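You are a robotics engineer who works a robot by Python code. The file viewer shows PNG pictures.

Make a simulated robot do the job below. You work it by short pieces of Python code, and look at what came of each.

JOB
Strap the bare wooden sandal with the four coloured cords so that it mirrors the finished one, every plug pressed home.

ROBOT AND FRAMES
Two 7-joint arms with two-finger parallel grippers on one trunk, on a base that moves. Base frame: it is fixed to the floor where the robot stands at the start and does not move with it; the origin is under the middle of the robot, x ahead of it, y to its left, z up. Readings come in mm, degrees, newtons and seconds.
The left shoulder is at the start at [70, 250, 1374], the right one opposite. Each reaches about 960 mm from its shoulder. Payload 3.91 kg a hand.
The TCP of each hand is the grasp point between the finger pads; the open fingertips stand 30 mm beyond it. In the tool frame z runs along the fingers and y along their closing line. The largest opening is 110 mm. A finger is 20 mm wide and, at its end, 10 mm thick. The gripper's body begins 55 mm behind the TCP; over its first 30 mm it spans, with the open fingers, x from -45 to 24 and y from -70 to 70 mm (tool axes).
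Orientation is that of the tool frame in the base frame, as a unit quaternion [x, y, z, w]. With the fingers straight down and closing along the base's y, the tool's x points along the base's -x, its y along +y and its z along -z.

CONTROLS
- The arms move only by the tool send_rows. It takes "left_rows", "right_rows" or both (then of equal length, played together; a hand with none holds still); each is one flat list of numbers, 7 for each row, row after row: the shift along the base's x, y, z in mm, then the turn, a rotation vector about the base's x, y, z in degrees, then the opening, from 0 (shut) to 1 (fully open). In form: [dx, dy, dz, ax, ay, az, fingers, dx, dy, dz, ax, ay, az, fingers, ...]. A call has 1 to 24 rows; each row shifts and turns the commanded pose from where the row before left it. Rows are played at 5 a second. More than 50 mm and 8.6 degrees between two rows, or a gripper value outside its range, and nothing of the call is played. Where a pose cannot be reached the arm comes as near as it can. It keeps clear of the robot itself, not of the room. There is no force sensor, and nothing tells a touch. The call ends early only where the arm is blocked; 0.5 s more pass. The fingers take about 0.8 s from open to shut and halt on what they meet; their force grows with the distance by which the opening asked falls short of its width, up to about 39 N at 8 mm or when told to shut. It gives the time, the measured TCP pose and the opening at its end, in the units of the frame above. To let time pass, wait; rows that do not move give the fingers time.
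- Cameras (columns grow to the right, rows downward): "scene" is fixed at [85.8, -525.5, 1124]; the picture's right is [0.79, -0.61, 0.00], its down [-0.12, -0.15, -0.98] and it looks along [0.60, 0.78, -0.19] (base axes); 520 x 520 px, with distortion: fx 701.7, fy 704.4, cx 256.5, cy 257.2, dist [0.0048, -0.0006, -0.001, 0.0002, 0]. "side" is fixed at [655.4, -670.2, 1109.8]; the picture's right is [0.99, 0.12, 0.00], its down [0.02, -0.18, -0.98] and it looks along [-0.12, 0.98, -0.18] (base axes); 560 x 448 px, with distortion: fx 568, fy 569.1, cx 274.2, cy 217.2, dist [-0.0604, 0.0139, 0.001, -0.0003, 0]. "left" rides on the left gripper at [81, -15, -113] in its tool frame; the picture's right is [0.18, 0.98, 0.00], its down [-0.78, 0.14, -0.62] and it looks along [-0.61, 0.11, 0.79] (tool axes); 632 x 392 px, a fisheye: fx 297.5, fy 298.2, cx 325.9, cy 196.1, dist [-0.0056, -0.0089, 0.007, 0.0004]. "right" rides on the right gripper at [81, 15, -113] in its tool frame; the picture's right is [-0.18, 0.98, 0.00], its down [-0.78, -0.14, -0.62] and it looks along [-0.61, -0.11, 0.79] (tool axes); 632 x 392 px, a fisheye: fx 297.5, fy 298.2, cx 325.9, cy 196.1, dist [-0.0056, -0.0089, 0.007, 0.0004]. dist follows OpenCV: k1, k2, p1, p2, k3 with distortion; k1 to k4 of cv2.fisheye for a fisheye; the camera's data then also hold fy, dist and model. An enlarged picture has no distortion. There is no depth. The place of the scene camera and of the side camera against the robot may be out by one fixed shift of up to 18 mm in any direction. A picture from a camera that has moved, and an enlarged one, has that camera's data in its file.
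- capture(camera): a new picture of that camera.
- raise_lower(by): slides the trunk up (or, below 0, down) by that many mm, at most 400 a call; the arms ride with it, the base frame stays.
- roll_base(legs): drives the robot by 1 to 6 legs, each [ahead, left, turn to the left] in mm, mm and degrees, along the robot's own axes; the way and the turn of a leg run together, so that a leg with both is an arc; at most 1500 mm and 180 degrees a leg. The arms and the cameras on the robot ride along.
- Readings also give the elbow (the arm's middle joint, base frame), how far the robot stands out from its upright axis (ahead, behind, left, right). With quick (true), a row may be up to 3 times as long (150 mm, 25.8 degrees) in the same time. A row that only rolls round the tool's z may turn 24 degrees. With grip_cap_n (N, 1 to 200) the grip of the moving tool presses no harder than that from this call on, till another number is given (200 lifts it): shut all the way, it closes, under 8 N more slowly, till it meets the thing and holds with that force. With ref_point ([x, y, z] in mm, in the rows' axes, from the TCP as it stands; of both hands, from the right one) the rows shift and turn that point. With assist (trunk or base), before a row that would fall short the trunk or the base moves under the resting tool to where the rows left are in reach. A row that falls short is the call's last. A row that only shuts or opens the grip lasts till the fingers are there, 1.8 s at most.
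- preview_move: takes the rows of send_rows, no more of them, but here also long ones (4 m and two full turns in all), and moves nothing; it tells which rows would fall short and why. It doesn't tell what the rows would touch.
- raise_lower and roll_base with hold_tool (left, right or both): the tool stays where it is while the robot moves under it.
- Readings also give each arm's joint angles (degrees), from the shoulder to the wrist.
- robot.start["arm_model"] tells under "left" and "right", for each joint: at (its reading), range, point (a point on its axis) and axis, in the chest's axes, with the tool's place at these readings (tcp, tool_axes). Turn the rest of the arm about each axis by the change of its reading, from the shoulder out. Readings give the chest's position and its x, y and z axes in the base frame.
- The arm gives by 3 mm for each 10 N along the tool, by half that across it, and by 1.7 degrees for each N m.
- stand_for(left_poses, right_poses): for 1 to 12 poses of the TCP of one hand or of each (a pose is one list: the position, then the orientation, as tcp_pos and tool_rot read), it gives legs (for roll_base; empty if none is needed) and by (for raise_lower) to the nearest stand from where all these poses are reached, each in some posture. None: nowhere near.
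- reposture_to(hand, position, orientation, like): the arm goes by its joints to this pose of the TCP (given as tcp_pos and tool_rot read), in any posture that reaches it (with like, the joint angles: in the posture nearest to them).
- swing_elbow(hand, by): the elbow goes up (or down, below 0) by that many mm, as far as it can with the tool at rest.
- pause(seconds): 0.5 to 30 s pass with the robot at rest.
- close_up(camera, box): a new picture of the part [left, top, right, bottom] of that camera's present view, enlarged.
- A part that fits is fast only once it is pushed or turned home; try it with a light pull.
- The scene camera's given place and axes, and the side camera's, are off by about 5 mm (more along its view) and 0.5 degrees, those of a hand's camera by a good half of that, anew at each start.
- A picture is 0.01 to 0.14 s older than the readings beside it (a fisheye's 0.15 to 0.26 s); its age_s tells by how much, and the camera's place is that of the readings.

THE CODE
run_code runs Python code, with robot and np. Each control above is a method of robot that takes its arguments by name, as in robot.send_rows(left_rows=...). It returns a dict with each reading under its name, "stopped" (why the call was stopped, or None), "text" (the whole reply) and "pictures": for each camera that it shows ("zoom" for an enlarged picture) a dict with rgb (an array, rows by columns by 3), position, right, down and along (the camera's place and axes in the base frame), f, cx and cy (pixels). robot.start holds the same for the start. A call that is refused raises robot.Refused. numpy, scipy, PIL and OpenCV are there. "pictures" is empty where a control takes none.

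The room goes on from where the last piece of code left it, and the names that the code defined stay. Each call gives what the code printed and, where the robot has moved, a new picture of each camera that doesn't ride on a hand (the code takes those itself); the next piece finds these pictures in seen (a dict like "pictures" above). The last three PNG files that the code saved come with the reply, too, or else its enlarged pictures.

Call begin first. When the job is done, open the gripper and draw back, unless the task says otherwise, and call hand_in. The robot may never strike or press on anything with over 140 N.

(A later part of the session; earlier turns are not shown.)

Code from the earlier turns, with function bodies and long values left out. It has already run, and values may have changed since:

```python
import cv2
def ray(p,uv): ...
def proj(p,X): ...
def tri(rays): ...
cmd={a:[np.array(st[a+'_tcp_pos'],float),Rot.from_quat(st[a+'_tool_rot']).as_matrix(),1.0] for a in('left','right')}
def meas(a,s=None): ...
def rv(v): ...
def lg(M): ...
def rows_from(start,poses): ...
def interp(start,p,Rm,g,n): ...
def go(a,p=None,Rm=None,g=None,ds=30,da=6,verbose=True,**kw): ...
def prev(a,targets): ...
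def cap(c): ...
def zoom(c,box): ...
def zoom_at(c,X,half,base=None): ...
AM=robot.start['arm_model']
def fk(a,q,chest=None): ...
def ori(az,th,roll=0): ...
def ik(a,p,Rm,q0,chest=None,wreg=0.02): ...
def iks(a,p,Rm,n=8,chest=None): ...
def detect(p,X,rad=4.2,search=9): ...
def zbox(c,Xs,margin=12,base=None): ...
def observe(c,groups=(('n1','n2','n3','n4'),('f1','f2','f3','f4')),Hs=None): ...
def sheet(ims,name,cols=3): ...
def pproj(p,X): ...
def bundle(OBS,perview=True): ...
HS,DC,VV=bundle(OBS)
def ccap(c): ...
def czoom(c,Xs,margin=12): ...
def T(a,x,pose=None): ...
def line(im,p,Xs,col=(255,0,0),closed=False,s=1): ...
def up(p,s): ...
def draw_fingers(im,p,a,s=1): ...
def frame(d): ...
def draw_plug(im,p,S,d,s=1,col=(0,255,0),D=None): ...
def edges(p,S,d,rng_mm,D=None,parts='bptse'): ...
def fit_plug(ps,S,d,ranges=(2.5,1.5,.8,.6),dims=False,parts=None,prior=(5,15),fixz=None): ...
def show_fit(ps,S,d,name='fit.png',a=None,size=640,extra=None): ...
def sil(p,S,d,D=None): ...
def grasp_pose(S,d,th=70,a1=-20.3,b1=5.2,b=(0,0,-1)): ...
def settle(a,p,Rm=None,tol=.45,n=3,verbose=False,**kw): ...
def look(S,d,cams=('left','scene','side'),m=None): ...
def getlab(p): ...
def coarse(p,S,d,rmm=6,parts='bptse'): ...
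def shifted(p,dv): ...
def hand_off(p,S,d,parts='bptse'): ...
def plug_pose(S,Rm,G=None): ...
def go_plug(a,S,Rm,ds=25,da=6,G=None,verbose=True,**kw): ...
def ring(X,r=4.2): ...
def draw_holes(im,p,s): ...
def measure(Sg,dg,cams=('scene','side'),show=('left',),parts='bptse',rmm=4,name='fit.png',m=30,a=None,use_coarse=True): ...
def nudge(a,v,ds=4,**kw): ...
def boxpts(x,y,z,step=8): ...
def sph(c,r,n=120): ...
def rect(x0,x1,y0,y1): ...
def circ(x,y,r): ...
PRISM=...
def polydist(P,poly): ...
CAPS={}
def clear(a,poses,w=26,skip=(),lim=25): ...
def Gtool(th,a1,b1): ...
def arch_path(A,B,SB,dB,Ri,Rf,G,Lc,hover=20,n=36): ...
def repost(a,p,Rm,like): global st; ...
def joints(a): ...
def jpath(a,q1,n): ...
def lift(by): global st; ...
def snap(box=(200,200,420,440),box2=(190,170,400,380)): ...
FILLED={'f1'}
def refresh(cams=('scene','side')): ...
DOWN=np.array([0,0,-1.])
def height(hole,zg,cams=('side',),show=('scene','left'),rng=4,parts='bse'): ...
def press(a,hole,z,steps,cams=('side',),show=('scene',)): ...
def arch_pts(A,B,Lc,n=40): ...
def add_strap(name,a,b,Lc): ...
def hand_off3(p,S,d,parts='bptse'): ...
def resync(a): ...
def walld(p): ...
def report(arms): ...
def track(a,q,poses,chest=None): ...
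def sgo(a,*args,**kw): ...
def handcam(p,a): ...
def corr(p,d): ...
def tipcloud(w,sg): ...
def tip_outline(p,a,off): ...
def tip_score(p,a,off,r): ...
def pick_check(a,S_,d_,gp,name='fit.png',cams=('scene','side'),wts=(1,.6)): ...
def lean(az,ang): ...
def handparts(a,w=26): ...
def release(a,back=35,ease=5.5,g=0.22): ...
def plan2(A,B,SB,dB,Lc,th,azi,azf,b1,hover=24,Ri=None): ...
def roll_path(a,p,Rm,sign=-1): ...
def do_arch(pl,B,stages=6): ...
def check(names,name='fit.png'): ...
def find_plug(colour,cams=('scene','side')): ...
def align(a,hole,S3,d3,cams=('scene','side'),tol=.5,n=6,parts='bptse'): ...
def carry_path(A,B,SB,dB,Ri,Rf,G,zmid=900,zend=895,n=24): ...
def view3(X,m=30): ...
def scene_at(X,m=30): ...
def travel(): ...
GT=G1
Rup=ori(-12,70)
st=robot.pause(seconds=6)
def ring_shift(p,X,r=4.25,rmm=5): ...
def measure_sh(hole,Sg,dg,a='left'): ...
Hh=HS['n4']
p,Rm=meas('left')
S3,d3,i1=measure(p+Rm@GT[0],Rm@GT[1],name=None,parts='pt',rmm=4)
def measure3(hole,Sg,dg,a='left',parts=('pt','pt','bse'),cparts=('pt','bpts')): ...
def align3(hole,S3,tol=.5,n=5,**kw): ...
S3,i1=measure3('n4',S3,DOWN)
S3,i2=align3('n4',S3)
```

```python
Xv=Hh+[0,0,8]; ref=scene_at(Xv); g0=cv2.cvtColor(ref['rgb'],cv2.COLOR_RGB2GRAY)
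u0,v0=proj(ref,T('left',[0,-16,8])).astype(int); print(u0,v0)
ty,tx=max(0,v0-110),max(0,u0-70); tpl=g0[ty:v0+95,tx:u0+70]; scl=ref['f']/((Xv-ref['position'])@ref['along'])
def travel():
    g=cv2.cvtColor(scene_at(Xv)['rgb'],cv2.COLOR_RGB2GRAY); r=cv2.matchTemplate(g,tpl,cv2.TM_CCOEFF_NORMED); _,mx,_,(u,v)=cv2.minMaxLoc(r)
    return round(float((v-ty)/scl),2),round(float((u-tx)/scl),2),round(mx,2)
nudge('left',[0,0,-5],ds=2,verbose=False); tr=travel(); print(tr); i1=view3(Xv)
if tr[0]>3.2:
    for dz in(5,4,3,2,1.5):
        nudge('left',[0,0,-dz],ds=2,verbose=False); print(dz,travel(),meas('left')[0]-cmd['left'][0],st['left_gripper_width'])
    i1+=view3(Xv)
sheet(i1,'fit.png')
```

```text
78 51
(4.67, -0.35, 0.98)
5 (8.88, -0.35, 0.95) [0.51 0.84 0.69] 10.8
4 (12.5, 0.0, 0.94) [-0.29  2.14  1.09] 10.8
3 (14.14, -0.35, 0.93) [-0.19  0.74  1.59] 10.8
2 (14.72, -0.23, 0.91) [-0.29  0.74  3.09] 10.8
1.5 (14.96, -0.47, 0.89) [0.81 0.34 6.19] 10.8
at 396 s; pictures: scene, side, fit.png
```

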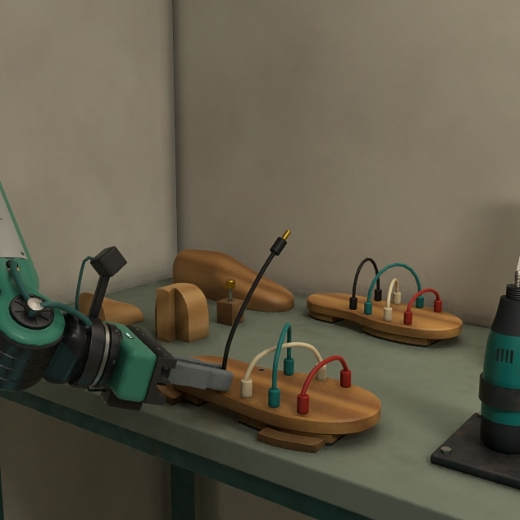

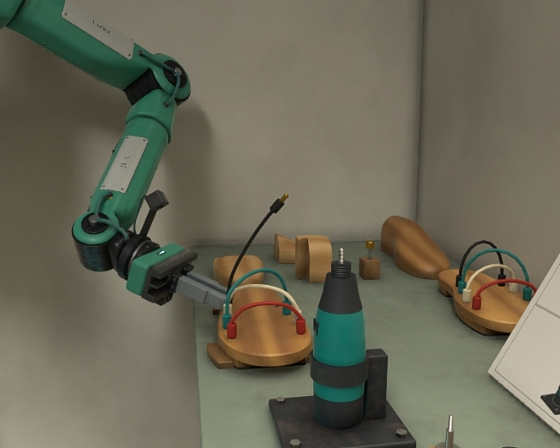

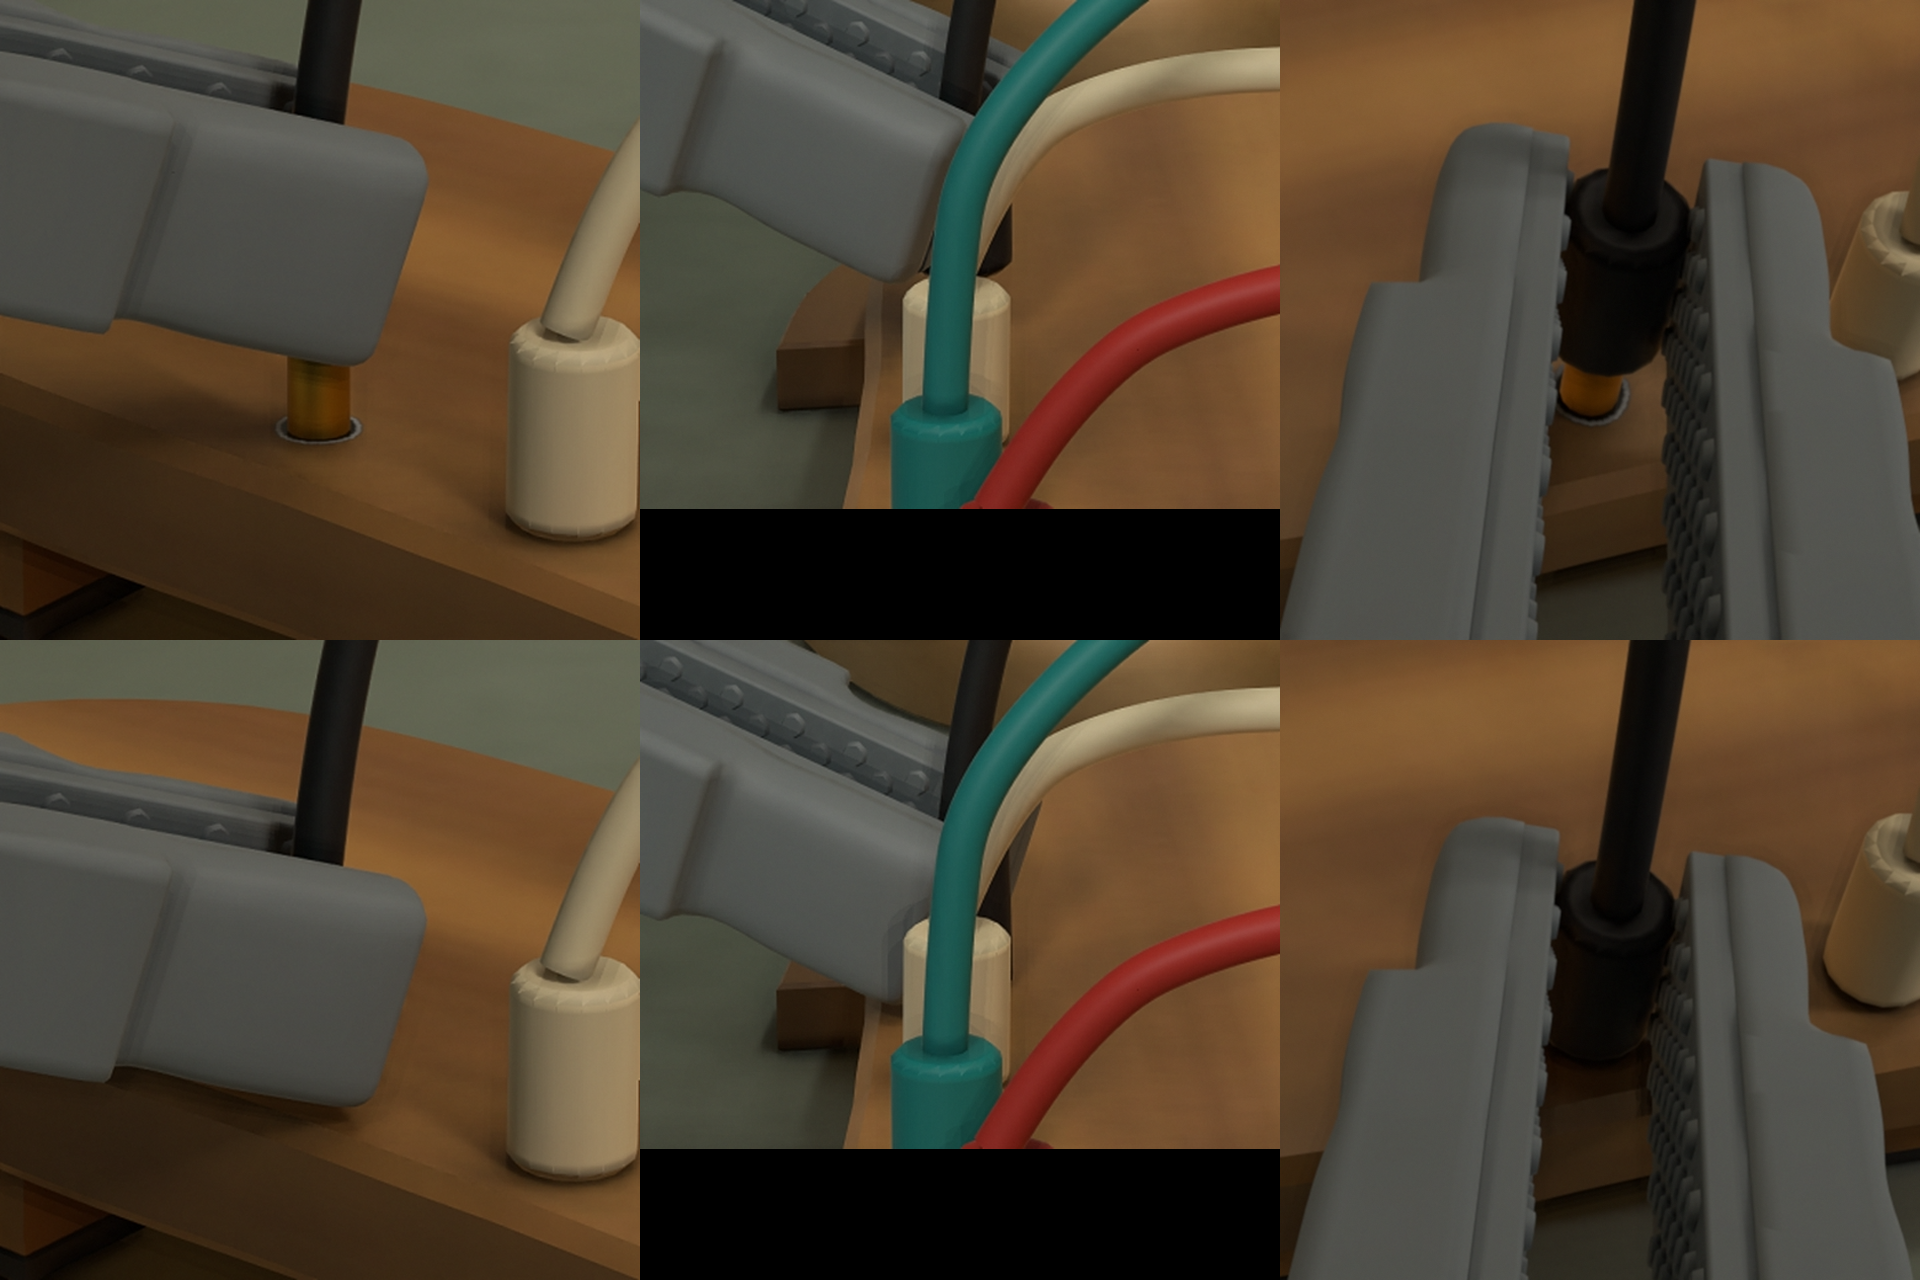

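```python
release('left',back=25,ease=6.5,g=0.18)
sgo('left',cmd['left'][0]+[-5,-15,40],ds=15)
st=robot.pause(seconds=15)
FILLED.add('n4')
S3,i1=height('n4',0.,cams=('scene',),show=('left',),rng=1.5); print(S3-HS['n4'])
sheet(i1,'fit.png')
sheet(snap((150,160,410,420),(150,150,390,370)),'s.png',2)
```

```text
left t 399.2 tcp [454.6  75.4 862.8] err [ 1.68 -0.34  0.14] rot err [0.05 0.06 0.12] w 19.7 J [54, 48, -123, 115, -45, -73, -59] elb [291, 410, 1152] wall 128
left t 400.3 tcp [448.   61.2 905. ] err [0.08 0.46 2.34] rot err [0.05 0.06 0.12] w 19.7 J [57, 49, -123, 122, -42, -76, -64] elb [292, 412, 1165] wall 127
fit S [500.12  66.67 826.8 ] d [-0.01 -0.01 -1.  ] n [28] inl 28 med 0.04 
[-0.    0.   -0.13]
at 415 s; pictures: scene, side, fit.png, s.png
```

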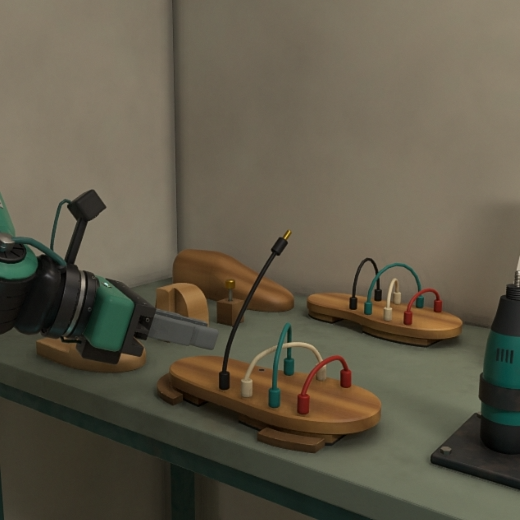

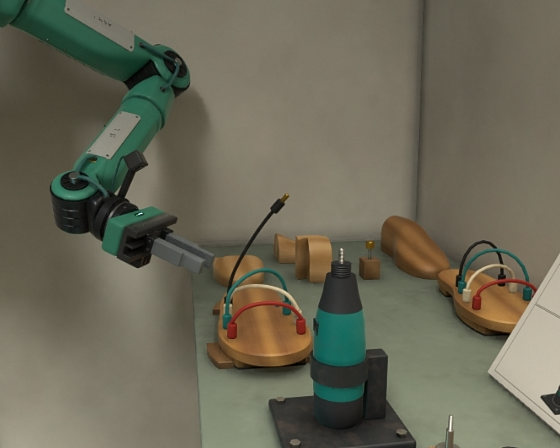

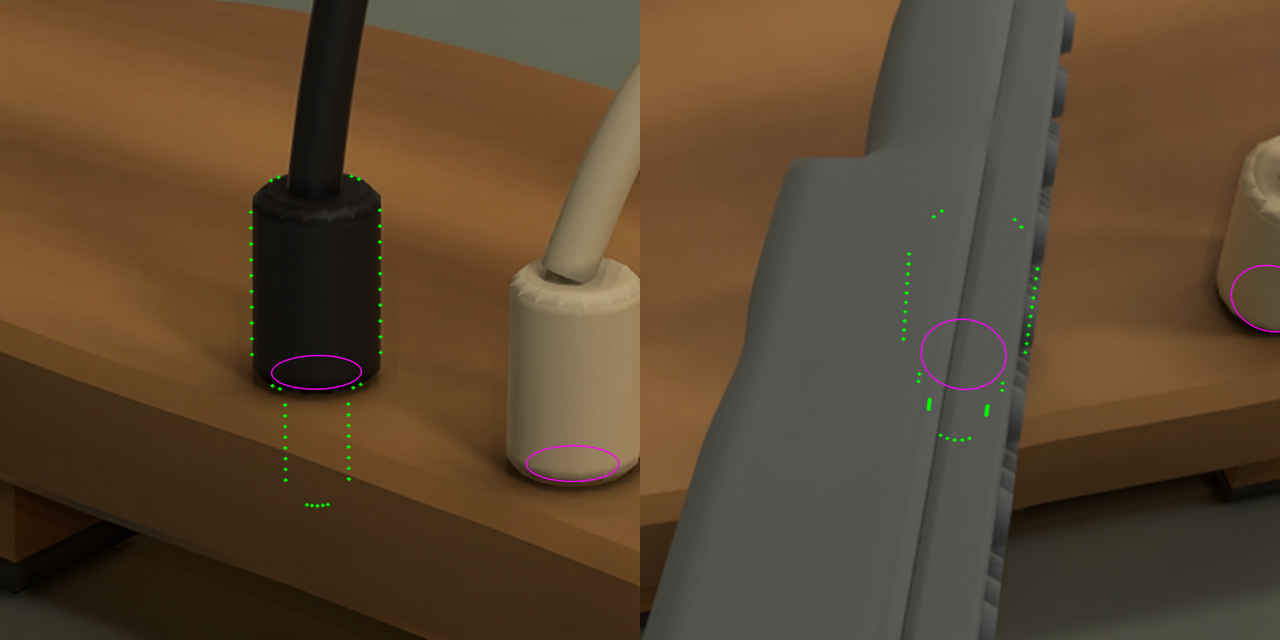

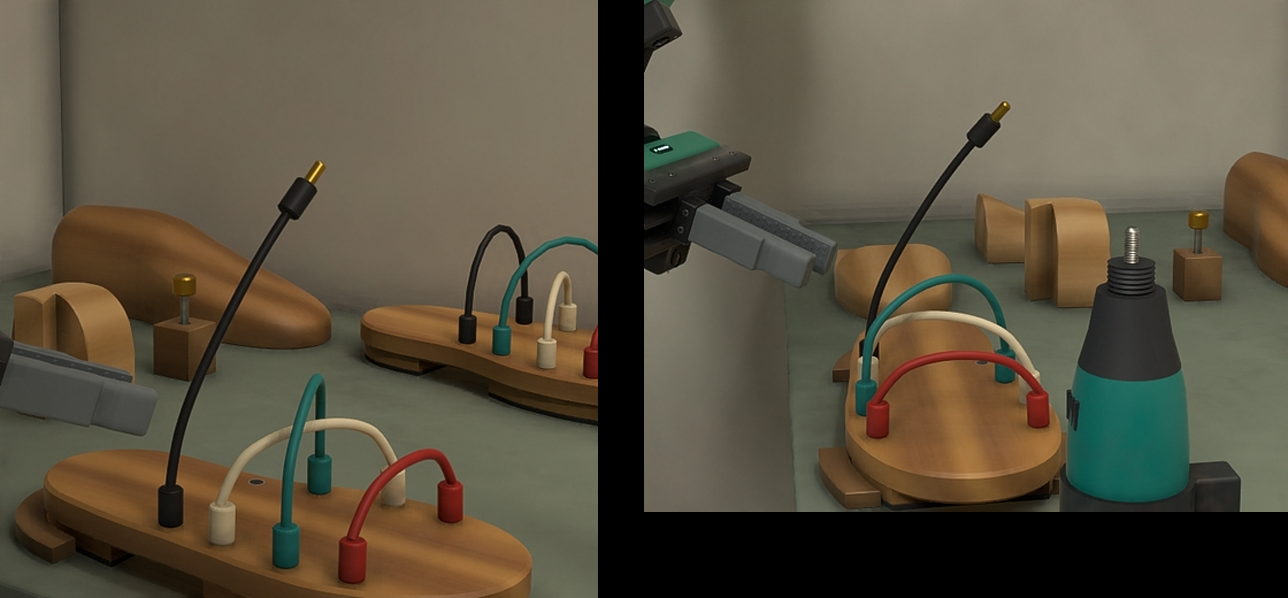

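```python
X,e=tri([ray(ccap('scene'),(283.5,240)),ray(ccap('side'),(281,202))]); Y,e2=tri([ray(ccap('scene'),(276,252)),ray(ccap('side'),(273,211))]); dB=(X-Y)/np.linalg.norm(X-Y); print(X,e,dB)
SB,dB,_=measure(X,dB,show=(),rmm=5,name=None); SB,dB,_=measure(SB,dB,show=(),rmm=2,m=25)
Lk=np.linalg.norm(np.array([722.85,-25.59])-np.array([670.1,144.4]))-36; print('free length',Lk)
def gen_path(A,B,SB,dB,Ri,Rf,G,Lc,hover=26,n=30):
    top=A+[0,0,18]; al=np.degrees(np.arctan2(dB[1],dB[0])); ph=np.degrees(np.arccos(dB[2])); v=B-A; alf=np.degrees(np.arctan2(v[1],v[0])); span=np.linalg.norm(v[:2])
    F0=lean(al,ph).T@Ri; tw=lg((lean(alf,180)@F0).T@Rf)
    def arc(f):
        p=np.radians(ph+(180-ph)*f); a=np.radians(al+(alf-al)*f); c=Lc*np.sin(p/2)/(p/2)
        return top+c*np.array([np.sin(p/2)*np.cos(a),np.sin(p/2)*np.sin(a),np.cos(p/2)])
    o0=SB-18*dB-arc(0); o1=B+[0,0,18+hover]-arc(1); P=[]
    for i in range(n+1):
        f=i/n; Rm=lean(al+(alf-al)*f,ph+(180-ph)*f)@F0@rv(tw*f); S=arc(f)+o0*(1-f)**2+o1*f**1.5+18*(Rm@G[1]); P.append((S-Rm@G[0],Rm,0.))
    print('twist',np.linalg.norm(tw).round(1),'o0',o0); return P
al=np.degrees(np.arctan2(dB[1],dB[0])); ph=np.degrees(np.arccos(dB[2])); v=HS['f4']-HS['n4']; alf=np.degrees(np.arctan2(v[1],v[0])); print(al,ph,alf)
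CAPS['n4']=(HS['n4']+np.outer(np.linspace(0,40,12),[0,0,1]),6)
th=63; a1=-2-20*np.sin(np.radians(th)); G2=Gtool(th,a1,10.)
for azf,tw in((-85,0),(-85,-20)):
    Rf=ori(azf,th); Ri=rv(tw*dB)@lean(al,ph)@lean(alf,180).T@Rf; z=Ri[:,2]; print('tool az,el',np.degrees([np.arctan2(z[1],z[0]),np.arcsin(z[2])]))
    P=gen_path(HS['n4'],HS['f4'],SB,dB,Ri,Rf,G2,Lk-2); fin=(HS['f4']-Rf@G2[0],Rf)
    clear('left',P+[fin],w=14,skip=('cords',))
    track('left',np.array([30,30,-40,70,130,-50,-50.]),[p[:2] for p in P[::10]]+[fin])
```

```text
[576.08  59.38 982.28] [0.46, 0.46] [0.66 0.02 0.75]
fit S [577.08  60.14 982.85] d [ 0.66 -0.06  0.75] n [49, 49] inl 97 med 0.02 
fit S [577.11  60.1  982.8 ] d [ 0.66 -0.06  0.75] n [49, 49] inl 96 med 0.03 
free length 141.98641127906367
-4.745239463888199 41.48460559968193 16.170410089880317
tool az,el [-53.79   1.52]
twist 0.0 o0 [16.78 -1.57 -3.69]
clearances [(('tips', 'sandal'), (1.9, 31)), (('box', 'sandal'), (8.6, 31)), (('fing', 'sandal'), (14.9, 31)), (('tips', 'f3'), (15.5, 31)), (('tips', 'teal'), (17.8, 31)), (('box', 'cradle2'), (22.8, 31)), (('wrist', 'mid'), (24.7, 31))]
   [554.  81. 972.] [ -2.  26.  -8.  99. 115. -43. -53.] err 0.0 margin 45 elbow [ 76. 297. 965.] wall 180
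   [584.  88. 949.] [ 11.  41. -25.  98.  96. -39.  15.] err 0.0 margin 46 elbow [ 147.  379. 1028.] wall 119
   [588. 100. 911.] [ 18.  38. -26.  88.  95. -58.  58.] err 0.0 margin 56 elbow [ 183.  363. 1027.] wall 145
   [565. 108. 878.] [ 19.  37. -27.  79. 105. -70.  93.] err 0.0 margin 45 elbow [ 192.  353. 1022.] wall 157
   [565. 108. 852.] [ 19.  35. -27.  75. 104. -70.  89.] err 0.0 margin 45 elbow [ 193.  341. 1014.] wall 169
tool az,el [-67.92  12.5 ]
twist 20.0 o0 [16.78 -1.57 -3.69]
clearances [(('tips', 'sandal'), (1.9, 31)), (('box', 'sandal'), (8.6, 31)), (('fing', 'sandal'), (14.9, 31)), (('tips', 'f3'), (15.5, 31)), (('tips', 'teal'), (17.8, 31)), (('box', 'cradle2'), (22.8, 31)), (('wrist', 'mid'), (24.7, 31)), (('wrist', 'toe'), (24.8, 0))]
   [559.  83. 967.] [  5.  19.  -3.  85. 123. -68. -54.] err 0.0 margin 41 elbow [120. 254. 950.] wall 233
   [584.  89. 944.] [  5.  26.  -7.  92. 101. -54.   5.] err 0.0 margin 49 elbow [122. 293. 967.] wall 196
   [587. 100. 910.] [ 12.  34. -18.  89.  93. -58.  58.] err 0.0 margin 55 elbow [ 160.  338. 1000.] wall 163
   [565. 108. 878.] [ 19.  37. -27.  79. 105. -70.  93.] err 0.0 margin 45 elbow [ 192.  353. 1022.] wall 157
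   [565. 108. 852.] [ 19.  35. -27.  75. 104. -70.  89.] err 0.0 margin 45 elbow [ 193.  341. 1014.] wall 169
at 415 s; pictures: fit.png
```

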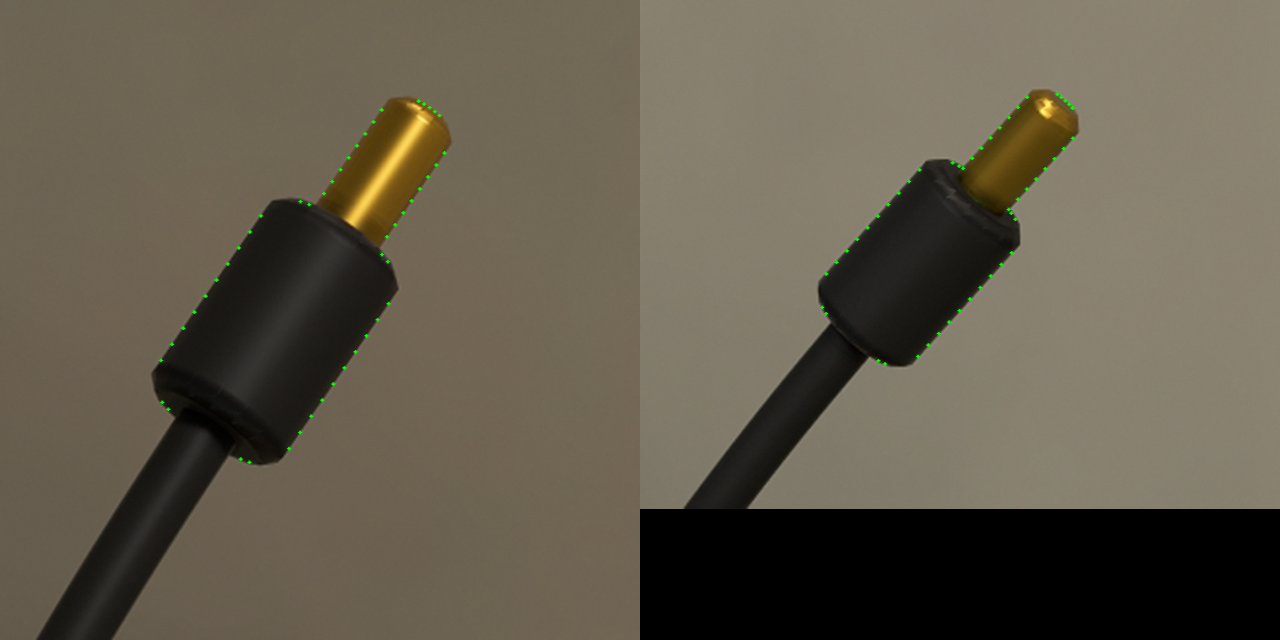

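```python
ims=snap()
S_,d_,im2=measure(SB,dB,name=None)
print(S_,d_)
sheet(ims+im2,'a.png',2)
print(CAPS if len(str(CAPS))<2500 else len(CAPS))
print(AM['left']['range'])
```

```text
fit S [577.08  60.15 982.85] d [ 0.66 -0.05  0.75] n [49, 49] inl 97 med 0.03 
[577.08  60.15 982.85] [ 0.66 -0.05  0.75]
18
[[-66.0, 170.0], [-23.0, 147.0], [-147.0, 147.0], [2.0, 144.0], [-164.0, 164.0], [-115.0, 115.0], [-172.0, 172.0]]
at 415 s; pictures: a.png
```

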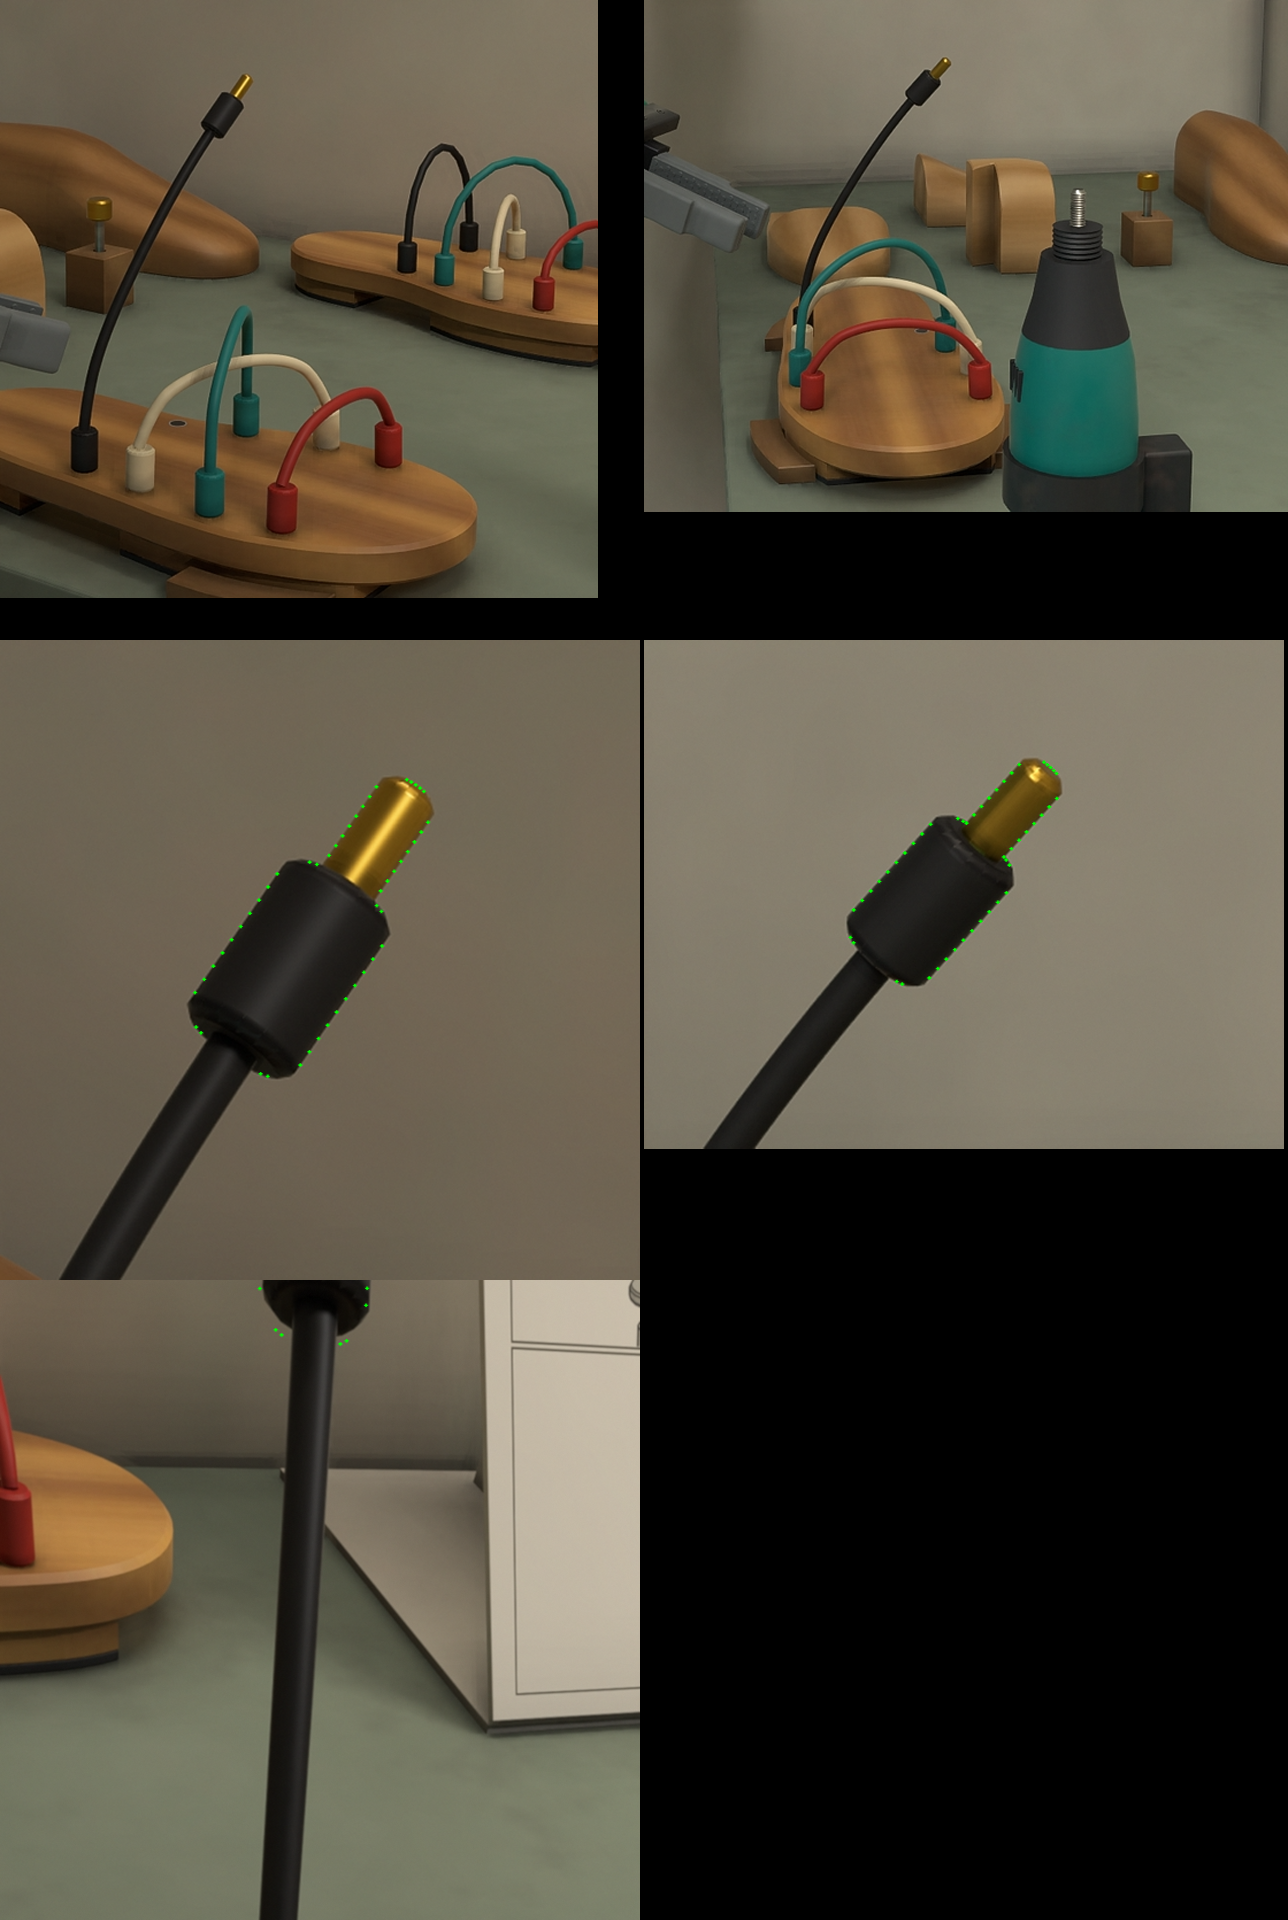

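```python
print(list(CAPS.keys())); print({k:(np.round(v[0]).tolist(),v[1],v[2]) for k,v in PRISM.items()})
top=HS['n4']+[0,0,18]
def bez(p0,p1,p2,p3,n=40):
    t=np.linspace(0,1,n)[:,None]; return (1-t)**3*p0+3*(1-t)**2*t*p1+3*(1-t)*t**2*p2+t**3*p3
end=SB-18*dB
CAPS['blackfree']=(np.vstack([bez(top,top+[0,0,45],end-45*dB,end),end+np.linspace(0,30,10)[:,None]*dB]),5.)
for tw in (0,-10,-20):
    Ri=rv(tw*dB)@lean(al,ph)@lean(alf,180).T@Rf; gp=SB-Ri@G2[0]
    print('tw',tw,gp,'z',Ri[:,2],'x',Ri[:,0])
    for q,m in iks('left',gp,Ri,n=14): print('   ',q.round(0),round(m),'elbow',fk('left',q)[2][3].round(0),round(walld(fk('left',q)[2][3])))
print(joints('left'))
```

```text
['red', 'f1', 'n1', 'cream', 'f2', 'n3', 'Fk', 'Fpk', 'Ft', 'Fpt', 'Fc', 'Fpc', 'Fr', 'Fpr', 'f3', 'teal', 'n2', 'n4']
{'table': ([[545.0, -400.0], [480.0, -73.0], [370.0, 520.0], [900.0, 620.0], [1060.0, -300.0]], 750, 798.2), 'sandal': ([[569.0, -78.0], [595.0, -70.0], [611.0, -50.0], [620.0, -15.0], [617.0, 15.0], [597.0, 58.0], [576.0, 90.0], [563.0, 140.0], [540.0, 174.0], [507.0, 178.0], [485.0, 155.0], [478.0, 113.0], [490.0, 44.0], [502.0, -18.0], [512.0, -42.0], [527.0, -59.0], [545.0, -73.0]], 798.2, 827), 'cradle1': ([[488.0, 2.0], [492.0, -20.0], [505.0, -50.0], [520.0, -42.0], [505.0, 2.0]], 798.2, 812), 'cradle2': ([[465.0, 110.0], [468.0, 160.0], [505.0, 193.0], [550.0, 183.0], [575.0, 140.0], [520.0, 120.0]], 798.2, 812), 'mid': ([[572.0, 298.0], [648.0, 298.0], [648.0, 370.0], [572.0, 370.0]], 798.2, 868), 'toe': ([[425.0, 243.0], [525.0, 243.0], [525.0, 390.0], [425.0, 390.0]], 798.2, 850), 'heel': ([[545.0, 400.0], [625.0, 400.0], [625.0, 490.0], [545.0, 490.0]], 798.2, 850), 'pin': ([[690.0, 325.0], [735.0, 325.0], [735.0, 365.0], [690.0, 365.0]], 798.2, 865), 'last': ([[760.0, 320.0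], [870.0, 320.0], [870.0, 560.0], [760.0, 560.0]], 798.2, 890), 'fin': ([[822.0, 40.0], [960.0, 40.0], [930.0, 330.0], [810.0, 330.0], [835.0, 200.0]], 798.2, 828), 'drill': ([[704.0, -172.0], [698.0, -151.0], [683.0, -136.0], [662.0, -130.0], [641.0, -136.0], [626.0, -151.0], [620.0, -172.0], [626.0, -193.0], [641.0, -208.0], [662.0, -214.0], [683.0, -208.0], [698.0, -193.0]], 798.2, 985), 'plate': ([[585.0, -260.0], [725.0, -260.0], [725.0, -105.0], [585.0, -105.0]], 798.2, 812), 'sign': ([[820.0, -400.0], [1000.0, -400.0], [1000.0, -30.0], [820.0, -30.0]], 798.2, 1060), 'cords': ([[660.0, 160.0], [712.0, -35.0], [735.0, -30.0], [678.0, 165.0]], 798.2, 810)}
tw 0 [553.68  80.5  971.89] z [ 0.59 -0.81  0.03] x [-0.44 -0.35 -0.83]
    [  2.  38. -21.  99. -45.  32. 115.] 45 elbow [  97.  363. 1006.] 121
    [ 16.  53. -48.  99.   5.  25.  76.] 45 elbow [ 152.  432. 1086.] 70
    [ -2.  22.  -3.  99. -71.  48. 130.] 42 elbow [ 73. 267. 952.] 207
    [ -0.  33. -15.  99. 125. -36. -59.] 39 elbow [ 86. 335. 987.] 145
    [  44.   59.  -88.   99. -131.  -33. -138.] 33 elbow [ 224.  456. 1168.] 66
tw -10 [556.34  82.01 969.66] z [ 0.48 -0.87  0.12] x [-0.5  -0.38 -0.78]
    [ 25.  54. -60.  93.  11.  38.  76.] 51 elbow [ 185.  434. 1103.] 77
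    [  1.  22.  -4.  93. -61.  56. 126.] 45 elbow [ 95. 271. 954.] 209
    [  1.  15.   3.  93. 111. -63. -51.] 38 elbow [ 95. 229. 940.] 250
    [  54.   57. -100.   93. -136.  -47. -127.] 28 elbow [ 257.  445. 1182.] 86
tw -20 [559.13  82.9  967.26] z [ 0.37 -0.9   0.22] x [-0.55 -0.4  -0.73]
    [ 37.  53. -76.  85.  20.  52.  76.] 59 elbow [ 228.  428. 1122.] 94
    [  7.  32. -19.  85. -37.  58. 115.] 55 elbow [132. 328. 988.] 164
    [  5.  25.  -9.  85. 131. -63. -58.] 33 elbow [122. 287. 964.] 202
    [  57.   53. -106.   85. -139.  -59. -118.] 25 elbow [ 283.  428. 1180.] 109
    [  8.  -0.  21.  85.  99. -88. -46.] 23 elbow [142. 126. 931.] 362
[  56.8   49.  -122.9  122.3  -41.6  -75.9  -63.9]
at 415 s; pictures: none, as the robot has not moved
```

```python
tw=-10
Ri=rv(tw*dB)@lean(al,ph)@lean(alf,180).T@Rf; gp=SB-Ri@G2[0]
P=gen_path(HS['n4'],HS['f4'],SB,dB,Ri,Rf,G2,Lk-2)
print('elbow up'); track('left',np.array([54,57,-100,93,-136,-47,-127.]),[p[:2] for p in P[::3]])
print('elbow low'); track('left',np.array([1,15,3,93,111,-63,-51.]),[p[:2] for p in P[::3]])
print(st['chest position'])
```

```text
twist 10.0 o0 [16.78 -1.57 -3.69]
elbow up
   [556.  82. 970.] [  54.   57. -100.   93. -136.  -47. -127.] err 0.0 margin 28 elbow [ 257.  445. 1182.] wall 86
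   [567.  83. 965.] [  58.   57. -103.   95. -133.  -39. -116.] err 0.0 margin 31 elbow [ 262.  448. 1197.] wall 84
   [575.  85. 958.] [  62.   58. -107.   96. -132.  -32. -103.] err 0.0 margin 32 elbow [ 271.  449. 1213.] wall 86
   [582.  88. 949.] [  68.   57. -113.   96. -132.  -27.  -88.] err 0.0 margin 32 elbow [ 284.  446. 1230.] wall 92
   [587.  91. 940.] [  74.   55. -120.   95. -134.  -25.  -70.] err 0.0 margin 27 elbow [ 301.  439. 1249.] wall 103
   [589.  94. 929.] [  80.   52. -127.   93. -138.  -24.  -51.] err 0.0 margin 20 elbow [ 319.  429. 1267.] wall 118
   [589.  98. 918.] [  84.   49. -133.   91. -142.  -27.  -31.] err 0.0 margin 14 elbow [ 336.  416. 1281.] wall 135
   [586. 101. 907.] [  85.   47. -138.   88. -146.  -30.  -11.] err 0.0 margin 9 elbow [ 350.  404. 1287.] wall 151
   [581. 104. 896.] [  85.   45. -140.   85. -150.  -35.    6.] err 0.0 margin 7 elbow [ 360.  394. 1286.] wall 163
   [574. 106. 886.] [  84.   43. -141.   82. -153.  -40.   22.] err 0.0 margin 6 elbow [ 365.  387. 1280.] wall 171
   [565. 108. 878.] [  82.   43. -140.   79. -155.  -45.   37.] err 0.0 margin 7 elbow [ 367.  382. 1268.] wall 176
elbow low
   [556.  82. 970.] [  1.  15.   3.  93. 111. -63. -51.] err 0.0 margin 38 elbow [ 95. 229. 940.] wall 250
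   [567.  83. 965.] [  1.  19.   0.  95. 105. -58. -33.] err 0.0 margin 42 elbow [ 99. 249. 946.] wall 232
   [575.  85. 958.] [  3.  22.  -3.  96.  99. -54. -14.] err 0.0 margin 45 elbow [107. 272. 955.] wall 212
   [582.  88. 949.] [  5.  26.  -7.  96.  94. -53.   4.] err 0.0 margin 48 elbow [119. 295. 967.] wall 193
   [587.  91. 940.] [  7.  29. -11.  95.  92. -53.  21.] err 0.0 margin 49 elbow [134. 315. 980.] wall 178
   [589.  94. 929.] [ 10.  32. -15.  93.  91. -55.  36.] err 0.0 margin 51 elbow [149. 331. 993.] wall 166
   [589.  98. 918.] [ 13.  34. -19.  91.  92. -57.  50.] err 0.0 margin 53 elbow [ 162.  342. 1004.] wall 159
   [586. 101. 907.] [ 15.  36. -22.  88.  94. -60.  62.] err 0.0 margin 55 elbow [ 174.  349. 1013.] wall 155
   [581. 104. 896.] [ 17.  37. -24.  85.  97. -63.  73.] err 0.0 margin 52 elbow [ 183.  353. 1019.] wall 154
   [574. 106. 886.] [ 18.  37. -26.  82. 101. -67.  83.] err 0.0 margin 48 elbow [ 189.  354. 1022.] wall 155
   [565. 108. 878.] [ 19.  37. -27.  79. 105. -70.  93.] err 0.0 margin 45 elbow [ 192.  353. 1022.] wall 157
[4.0, -128.3, 1324.3]
at 415 s; pictures: none, as the robot has not moved
```

```python
def seg(q0,q1,n=16,w=20):
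    F=[fk('left',q0+(q1-q0)*i/n) for i in range(n+1)]
    p0,p1=F[0][0],F[-1][0]; T_=np.array([f[0] for f in F]); 
    u=(p1-p0); tt=np.clip((T_-p0)@u/max(u@u,1e-6),0,1); dev=np.linalg.norm(T_-p0-tt[:,None]*u,axis=1).max()
    print('from',p0.round(0),'to',p1.round(0),'dev',round(dev),'min z',T_[:,2].min().round(0),'min y',T_[:,1].min().round(0),'max x',T_[:,0].max().round(0),'min wall',round(min(walld(f[2][3]) for f in F)),'wrist wall',round(min(walld(f[2][5]) for f in F)),'wrist z',round(min(f[2][5][2] for f in F)))
    clear('left',[f[:2] for f in F],w,skip=('cords',),lim=60)
q0=joints('left')
qa=track('left',q0,[((440,40,960),ori(-12,70)),((450,0,1030),ori(-15,72)),((520,-40,1100),ori(-20,75)),((640,-90,1130),ori(-30,78))])
pA=np.array([640,-90,1130.]); 
for q,m in iks('left',pA,ori(-30,78),n=14): print('   ',q.round(0),round(m),'elbow',fk('left',q)[2][3].round(0),round(walld(fk('left',q)[2][3])))
pre=gp-60*Ri[:,2]; print('pre',pre)
qpre=track('left',np.array([1,15,3,93,111,-63,-51.]),[(pre,Ri)])
qc=track('left',qpre,[(pre+[0,0,60],Ri),(pre+[30,-20,140],Ri),(pre+[80,-100,170],Ri)])
```

```text
[440  40 960] [ 31.  54. -87. 130. -39. -67. -87.] err 0.0 margin 14 elbow [ 199.  432. 1108.] wall 83
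   [ 450    0 1030] [  22.   48.  -69.  137.  -30.  -66. -106.] err 0.0 margin 7 elbow [ 181.  404. 1065.] wall 104
   [ 520  -40 1100] [  45.   44.  -77.  133.  -16.  -66. -105.] err 0.0 margin 11 elbow [ 286.  387. 1117.] wall 150
   [ 640  -90 1130] [  64.   38.  -83.  114.   -7.  -45. -101.] err 0.0 margin 30 elbow [ 362.  354. 1182.] wall 201
    [  57.   37.  -75.  114.   -4.  -45. -109.] 30 elbow [ 348.  349. 1150.] 203
    [  37.   29.  -51.  114.    5.  -45. -137.] 30 elbow [ 295.  301. 1047.] 235
    [ 14. -10. -12. 114.  18. -55. 160.] 12 elbow [185.  50. 948.] 447
    [  98.   31. -125.  114.  164.   52.  120.] 0 elbow [ 418.  313. 1363.] 256
    [  17.    1.  -20.  114. -164.   52.   -6.] 0 elbow [207. 122. 949.] 383
pre [527.45 134.12 962.57]
   [527. 134. 963.] [ -3.  17.   9.  93. 114. -69. -52.] err 0.0 margin 40 elbow [ 70. 242. 943.] wall 230
   [ 527.  134. 1023.] [ -3.  19.  10. 101. 112. -66. -43.] err 0.0 margin 42 elbow [ 72. 255. 947.] wall 219
   [ 557.  114. 1103.] [  4.  21.   7. 107. 107. -61. -30.] err 0.0 margin 37 elbow [117. 269. 955.] wall 218
   [ 607.   34. 1133.] [ 14.  20.  -6. 105. 101. -51. -24.] err 0.0 margin 39 elbow [180. 259. 966.] wall 244
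at 415 s; pictures: none, as the robot has not moved
```

```python
seg(qa,qc)
qm=(qa+qc)/2; print(qm.round(0),fk('left',qm)[0],fk('left',qm)[1][:,2],fk('left',qm)[1][:,0])
# first leg, Cartesian
legs=[((445,30,950),ori(-12,70)),((470,-20,1020),ori(-15,72)),((540,-60,1090),ori(-20,75)),((640,-90,1130),ori(-30,78))]
c=cmd['left']; PP=[]
for p,Rm in legs:
    PP+=interp(c,np.array(p,float),Rm,c[2],5); c=[np.array(p,float),Rm,c[2]]
clear('left',PP,20,skip=('cords',),lim=60)
prev('left',legs)
```

```text
from [ 640.  -90. 1130.] to [ 607.   34. 1133.] dev 21 min z 1111.0 min y -101.0 max x 643.0 min wall 201 wrist wall 392 wrist z 1110
clearances [(('cam', 'blackfree'), (55.0, 12))]
[ 39.  29. -44. 109.  47. -48. -62.] [ 630.92  -95.05 1111.86] [ 0.58 -0.7  -0.42] [ 0.6   0.71 -0.37]
clearances [(('tips', 'blackfree'), (27.9, 0)), (('tips', 'n4'), (28.9, 0)), (('tips', 'cream'), (50.8, 0)), (('fing', 'n4'), (57.4, 0)), (('tips', 'n3'), (57.6, 0)), (('tips', 'teal'), (57.8, 0)), (('fing', 'blackfree'), (58.3, 0))]
every row is in reach
at 415 s; pictures: scene, side
```

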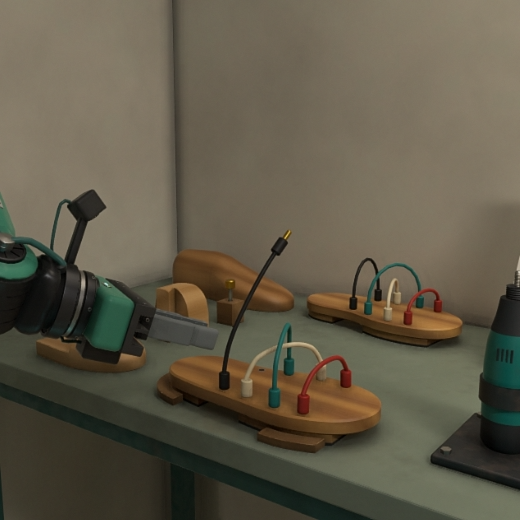

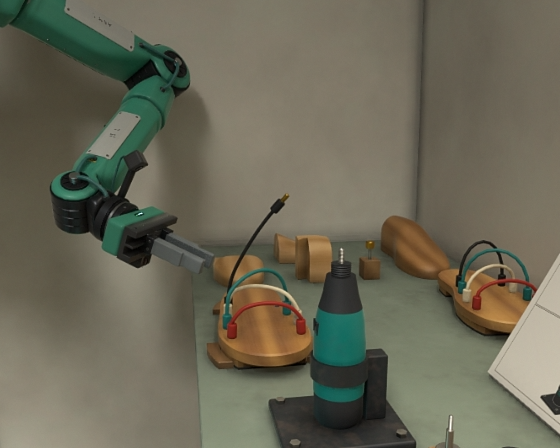

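```python
for p,Rm in legs:
    sgo('left',p,Rm,ds=25)
print(joints('left'))
seg(joints('left'),qc)
```

```text
left t 416.4 tcp [444.6  30.6 950.8] err [-0.4  0.6  0.8] rot err [0.05 0.06 0.12] w 19.7 J [59, 47, -121, 129, -36, -81, -70] elb [314, 401, 1170] wall 143
left t 417.8 tcp [ 470.8  -20.2 1021.1] err [ 0.8 -0.2  1.1] rot err [-0.25 -0.16  0.06] w 19.7 J [65, 42, -115, 133, -27, -82, -77] elb [348, 376, 1189] wall 176
left t 419.6 tcp [ 538.2  -57.8 1087.3] err [-1.8  2.2 -2.7] rot err [ 0.09 -0.18  0.36] w 19.7 J [75, 39, -109, 130, -16, -73, -80] elb [380, 359, 1236] wall 202
left t 421.1 tcp [ 640.   -92.  1127.5] err [ 0.  -2.  -2.5] rot err [ 0.05  0.26 -0.  ] w 19.7 J [82, 37, -106, 114, -12, -49, -79] elb [396, 346, 1277] wall 218
[  82.1   37.  -105.9  114.4  -12.5  -48.9  -79.3]
from [ 637.  -93. 1130.] to [ 609.   33. 1134.] dev 54 min z 1118.0 min y -143.0 max x 637.0 min wall 219 wrist wall 393 wrist z 1112
clearances []
at 421 s; pictures: scene, side
```

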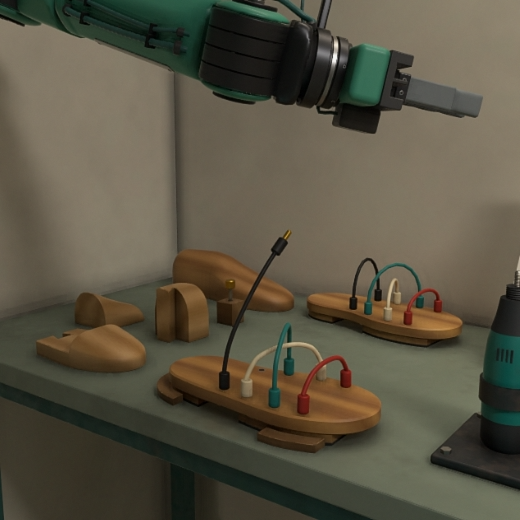

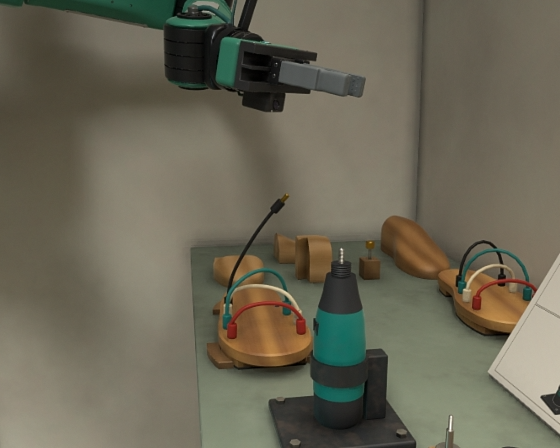

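```python
pC=pre+[80,-100,185]
qC,e,m=ik('left',pC,Ri,qc)
qm=(joints('left')+qC)/2; pm,Rm_,_=fk('left',qm); print(qm.round(0),pm)
repost('left',pm,Rm_,qm)
seg(joints('left'),qC)
```

```text
[ 48.  29. -56. 110.  44. -50. -50.] [ 616.42 -140.27 1126.92]
None
left t 423.0 tcp [ 617.2 -139.5 1126.8] err [ 0.78  0.77 -0.12] rot err [ 0.12  0.31 -0.09] w 19.7 J [56, 32, -64, 111, 44, -46, -43] elb [363, 323, 1136] wall 232
from [ 612. -141. 1129.] to [ 607.   34. 1144.] dev 19 min z 1129.0 min y -141.0 max x 612.0 min wall 234 wrist wall 392 wrist z 1121
clearances []
at 423 s; pictures: scene, side
```

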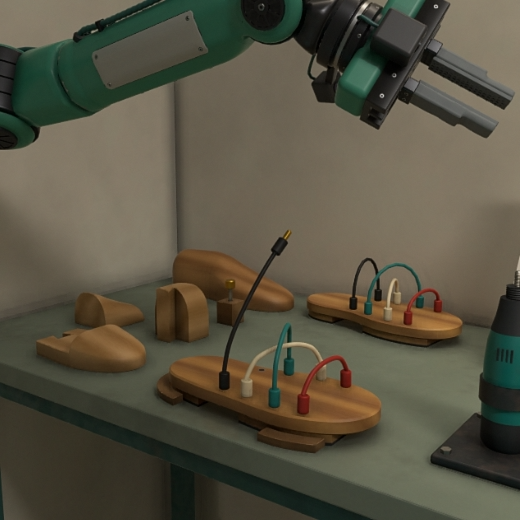

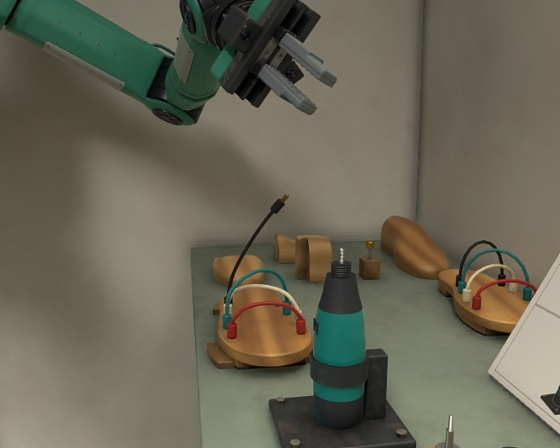

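```python
repost('left',pC,Ri,qC)
legs=[(pre+[20,10,150],Ri),(pre+[0,15,60],Ri),(pre,Ri),(gp,Ri)]
c=cmd['left']; PP=[]
for p,Rm in legs:
    PP+=interp(c,np.array(p,float),Rm,c[2],6); c=[np.array(p,float),Rm,c[2]]
clear('left',PP[:18],30,skip=('cords',),lim=50)
clear('left',PP[18:],30,skip=('cords',),lim=50)
clear('left',P,11,skip=('cords','blackfree'),lim=30)
```

```text
None
left t 426.4 tcp [ 609.3   34.7 1147. ] err [ 1.85  0.58 -0.57] rot err [-0.01 -0.05 -0.07] w 19.7 J [71, 60, -96, 107, 50, 27, 60] elb [278, 458, 1249] wall 79
clearances [(('cam', 'toe'), (34.7, 17)), (('wrist', 'toe'), (38.3, 17)), (('body', 'toe'), (38.8, 17)), (('tips', 'blackfree'), (41.0, 17))]
clearances [(('tips', 'blackfree'), (10.0, 4)), (('fing', 'blackfree'), (17.4, 5)), (('wrist', 'toe'), (39.5, 0)), (('cam', 'toe'), (40.5, 0)), (('body', 'toe'), (42.5, 0))]
clearances [(('tips', 'teal'), (20.8, 30)), (('tips', 'f3'), (27.0, 30)), (('tips', 'sandal'), (27.9, 30))]
at 426 s; pictures: scene, side
```

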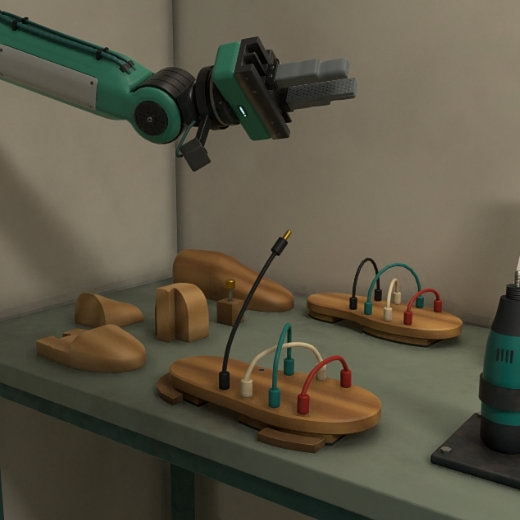

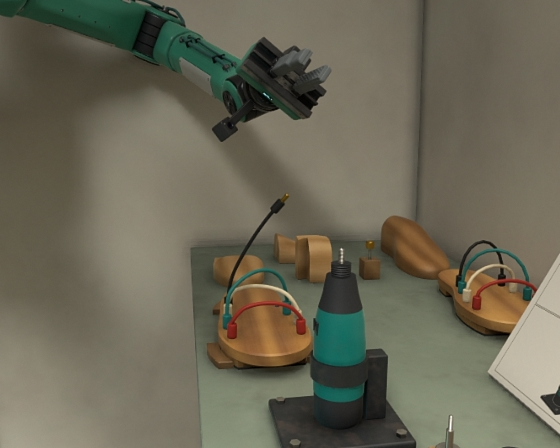

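```python
print(st['chest position'])
go('left',pC+[15,-45,0],ds=15)
go('left',pC+[35,-120,0],ds=20)
q=joints('left')
for q1 in ([56,32,-64,111,60,-46,-30],[40,28,-42,108,75,-48,-30],qC):
    print(q1); seg(q,np.array(q1,float))
```

```text
[4.1, -126.8, 1323.8]
left t 427.7 tcp [ 624.2   -9.5 1147.3] err [ 1.75  1.38 -0.27] rot err [-0.01 -0.05 -0.07] w 19.7 J [68, 54, -92, 105, 54, 23, 56] elb [303, 434, 1227] wall 108
left t 429.0 tcp [ 642.1  -86.4 1149. ] err [-0.35 -0.52  1.43] rot err [-0.01 -0.05 -0.07] w 19.7 J [63, 43, -83, 102, 58, 15, 48] elb [342, 383, 1188] wall 168
[56, 32, -64, 111, 60, -46, -30]
from [ 638.  -84. 1150.] to [ 578. -157. 1128.] dev 18 min z 1128.0 min y -157.0 max x 638.0 min wall 168 wrist wall 515 wrist z 1127
clearances []
[40, 28, -42, 108, 75, -48, -30]
from [ 638.  -84. 1150.] to [ 594. -127. 1147.] dev 28 min z 1147.0 min y -134.0 max x 640.0 min wall 168 wrist wall 515 wrist z 1127
clearances []
[ 14.87  21.09  -5.76 106.03  99.99 -50.47 -21.61]
from [ 638.  -84. 1150.] to [ 606.   36. 1145.] dev 30 min z 1145.0 min y -101.0 max x 655.0 min wall 168 wrist wall 390 wrist z 1122
clearances []
at 429 s; pictures: scene, side
```

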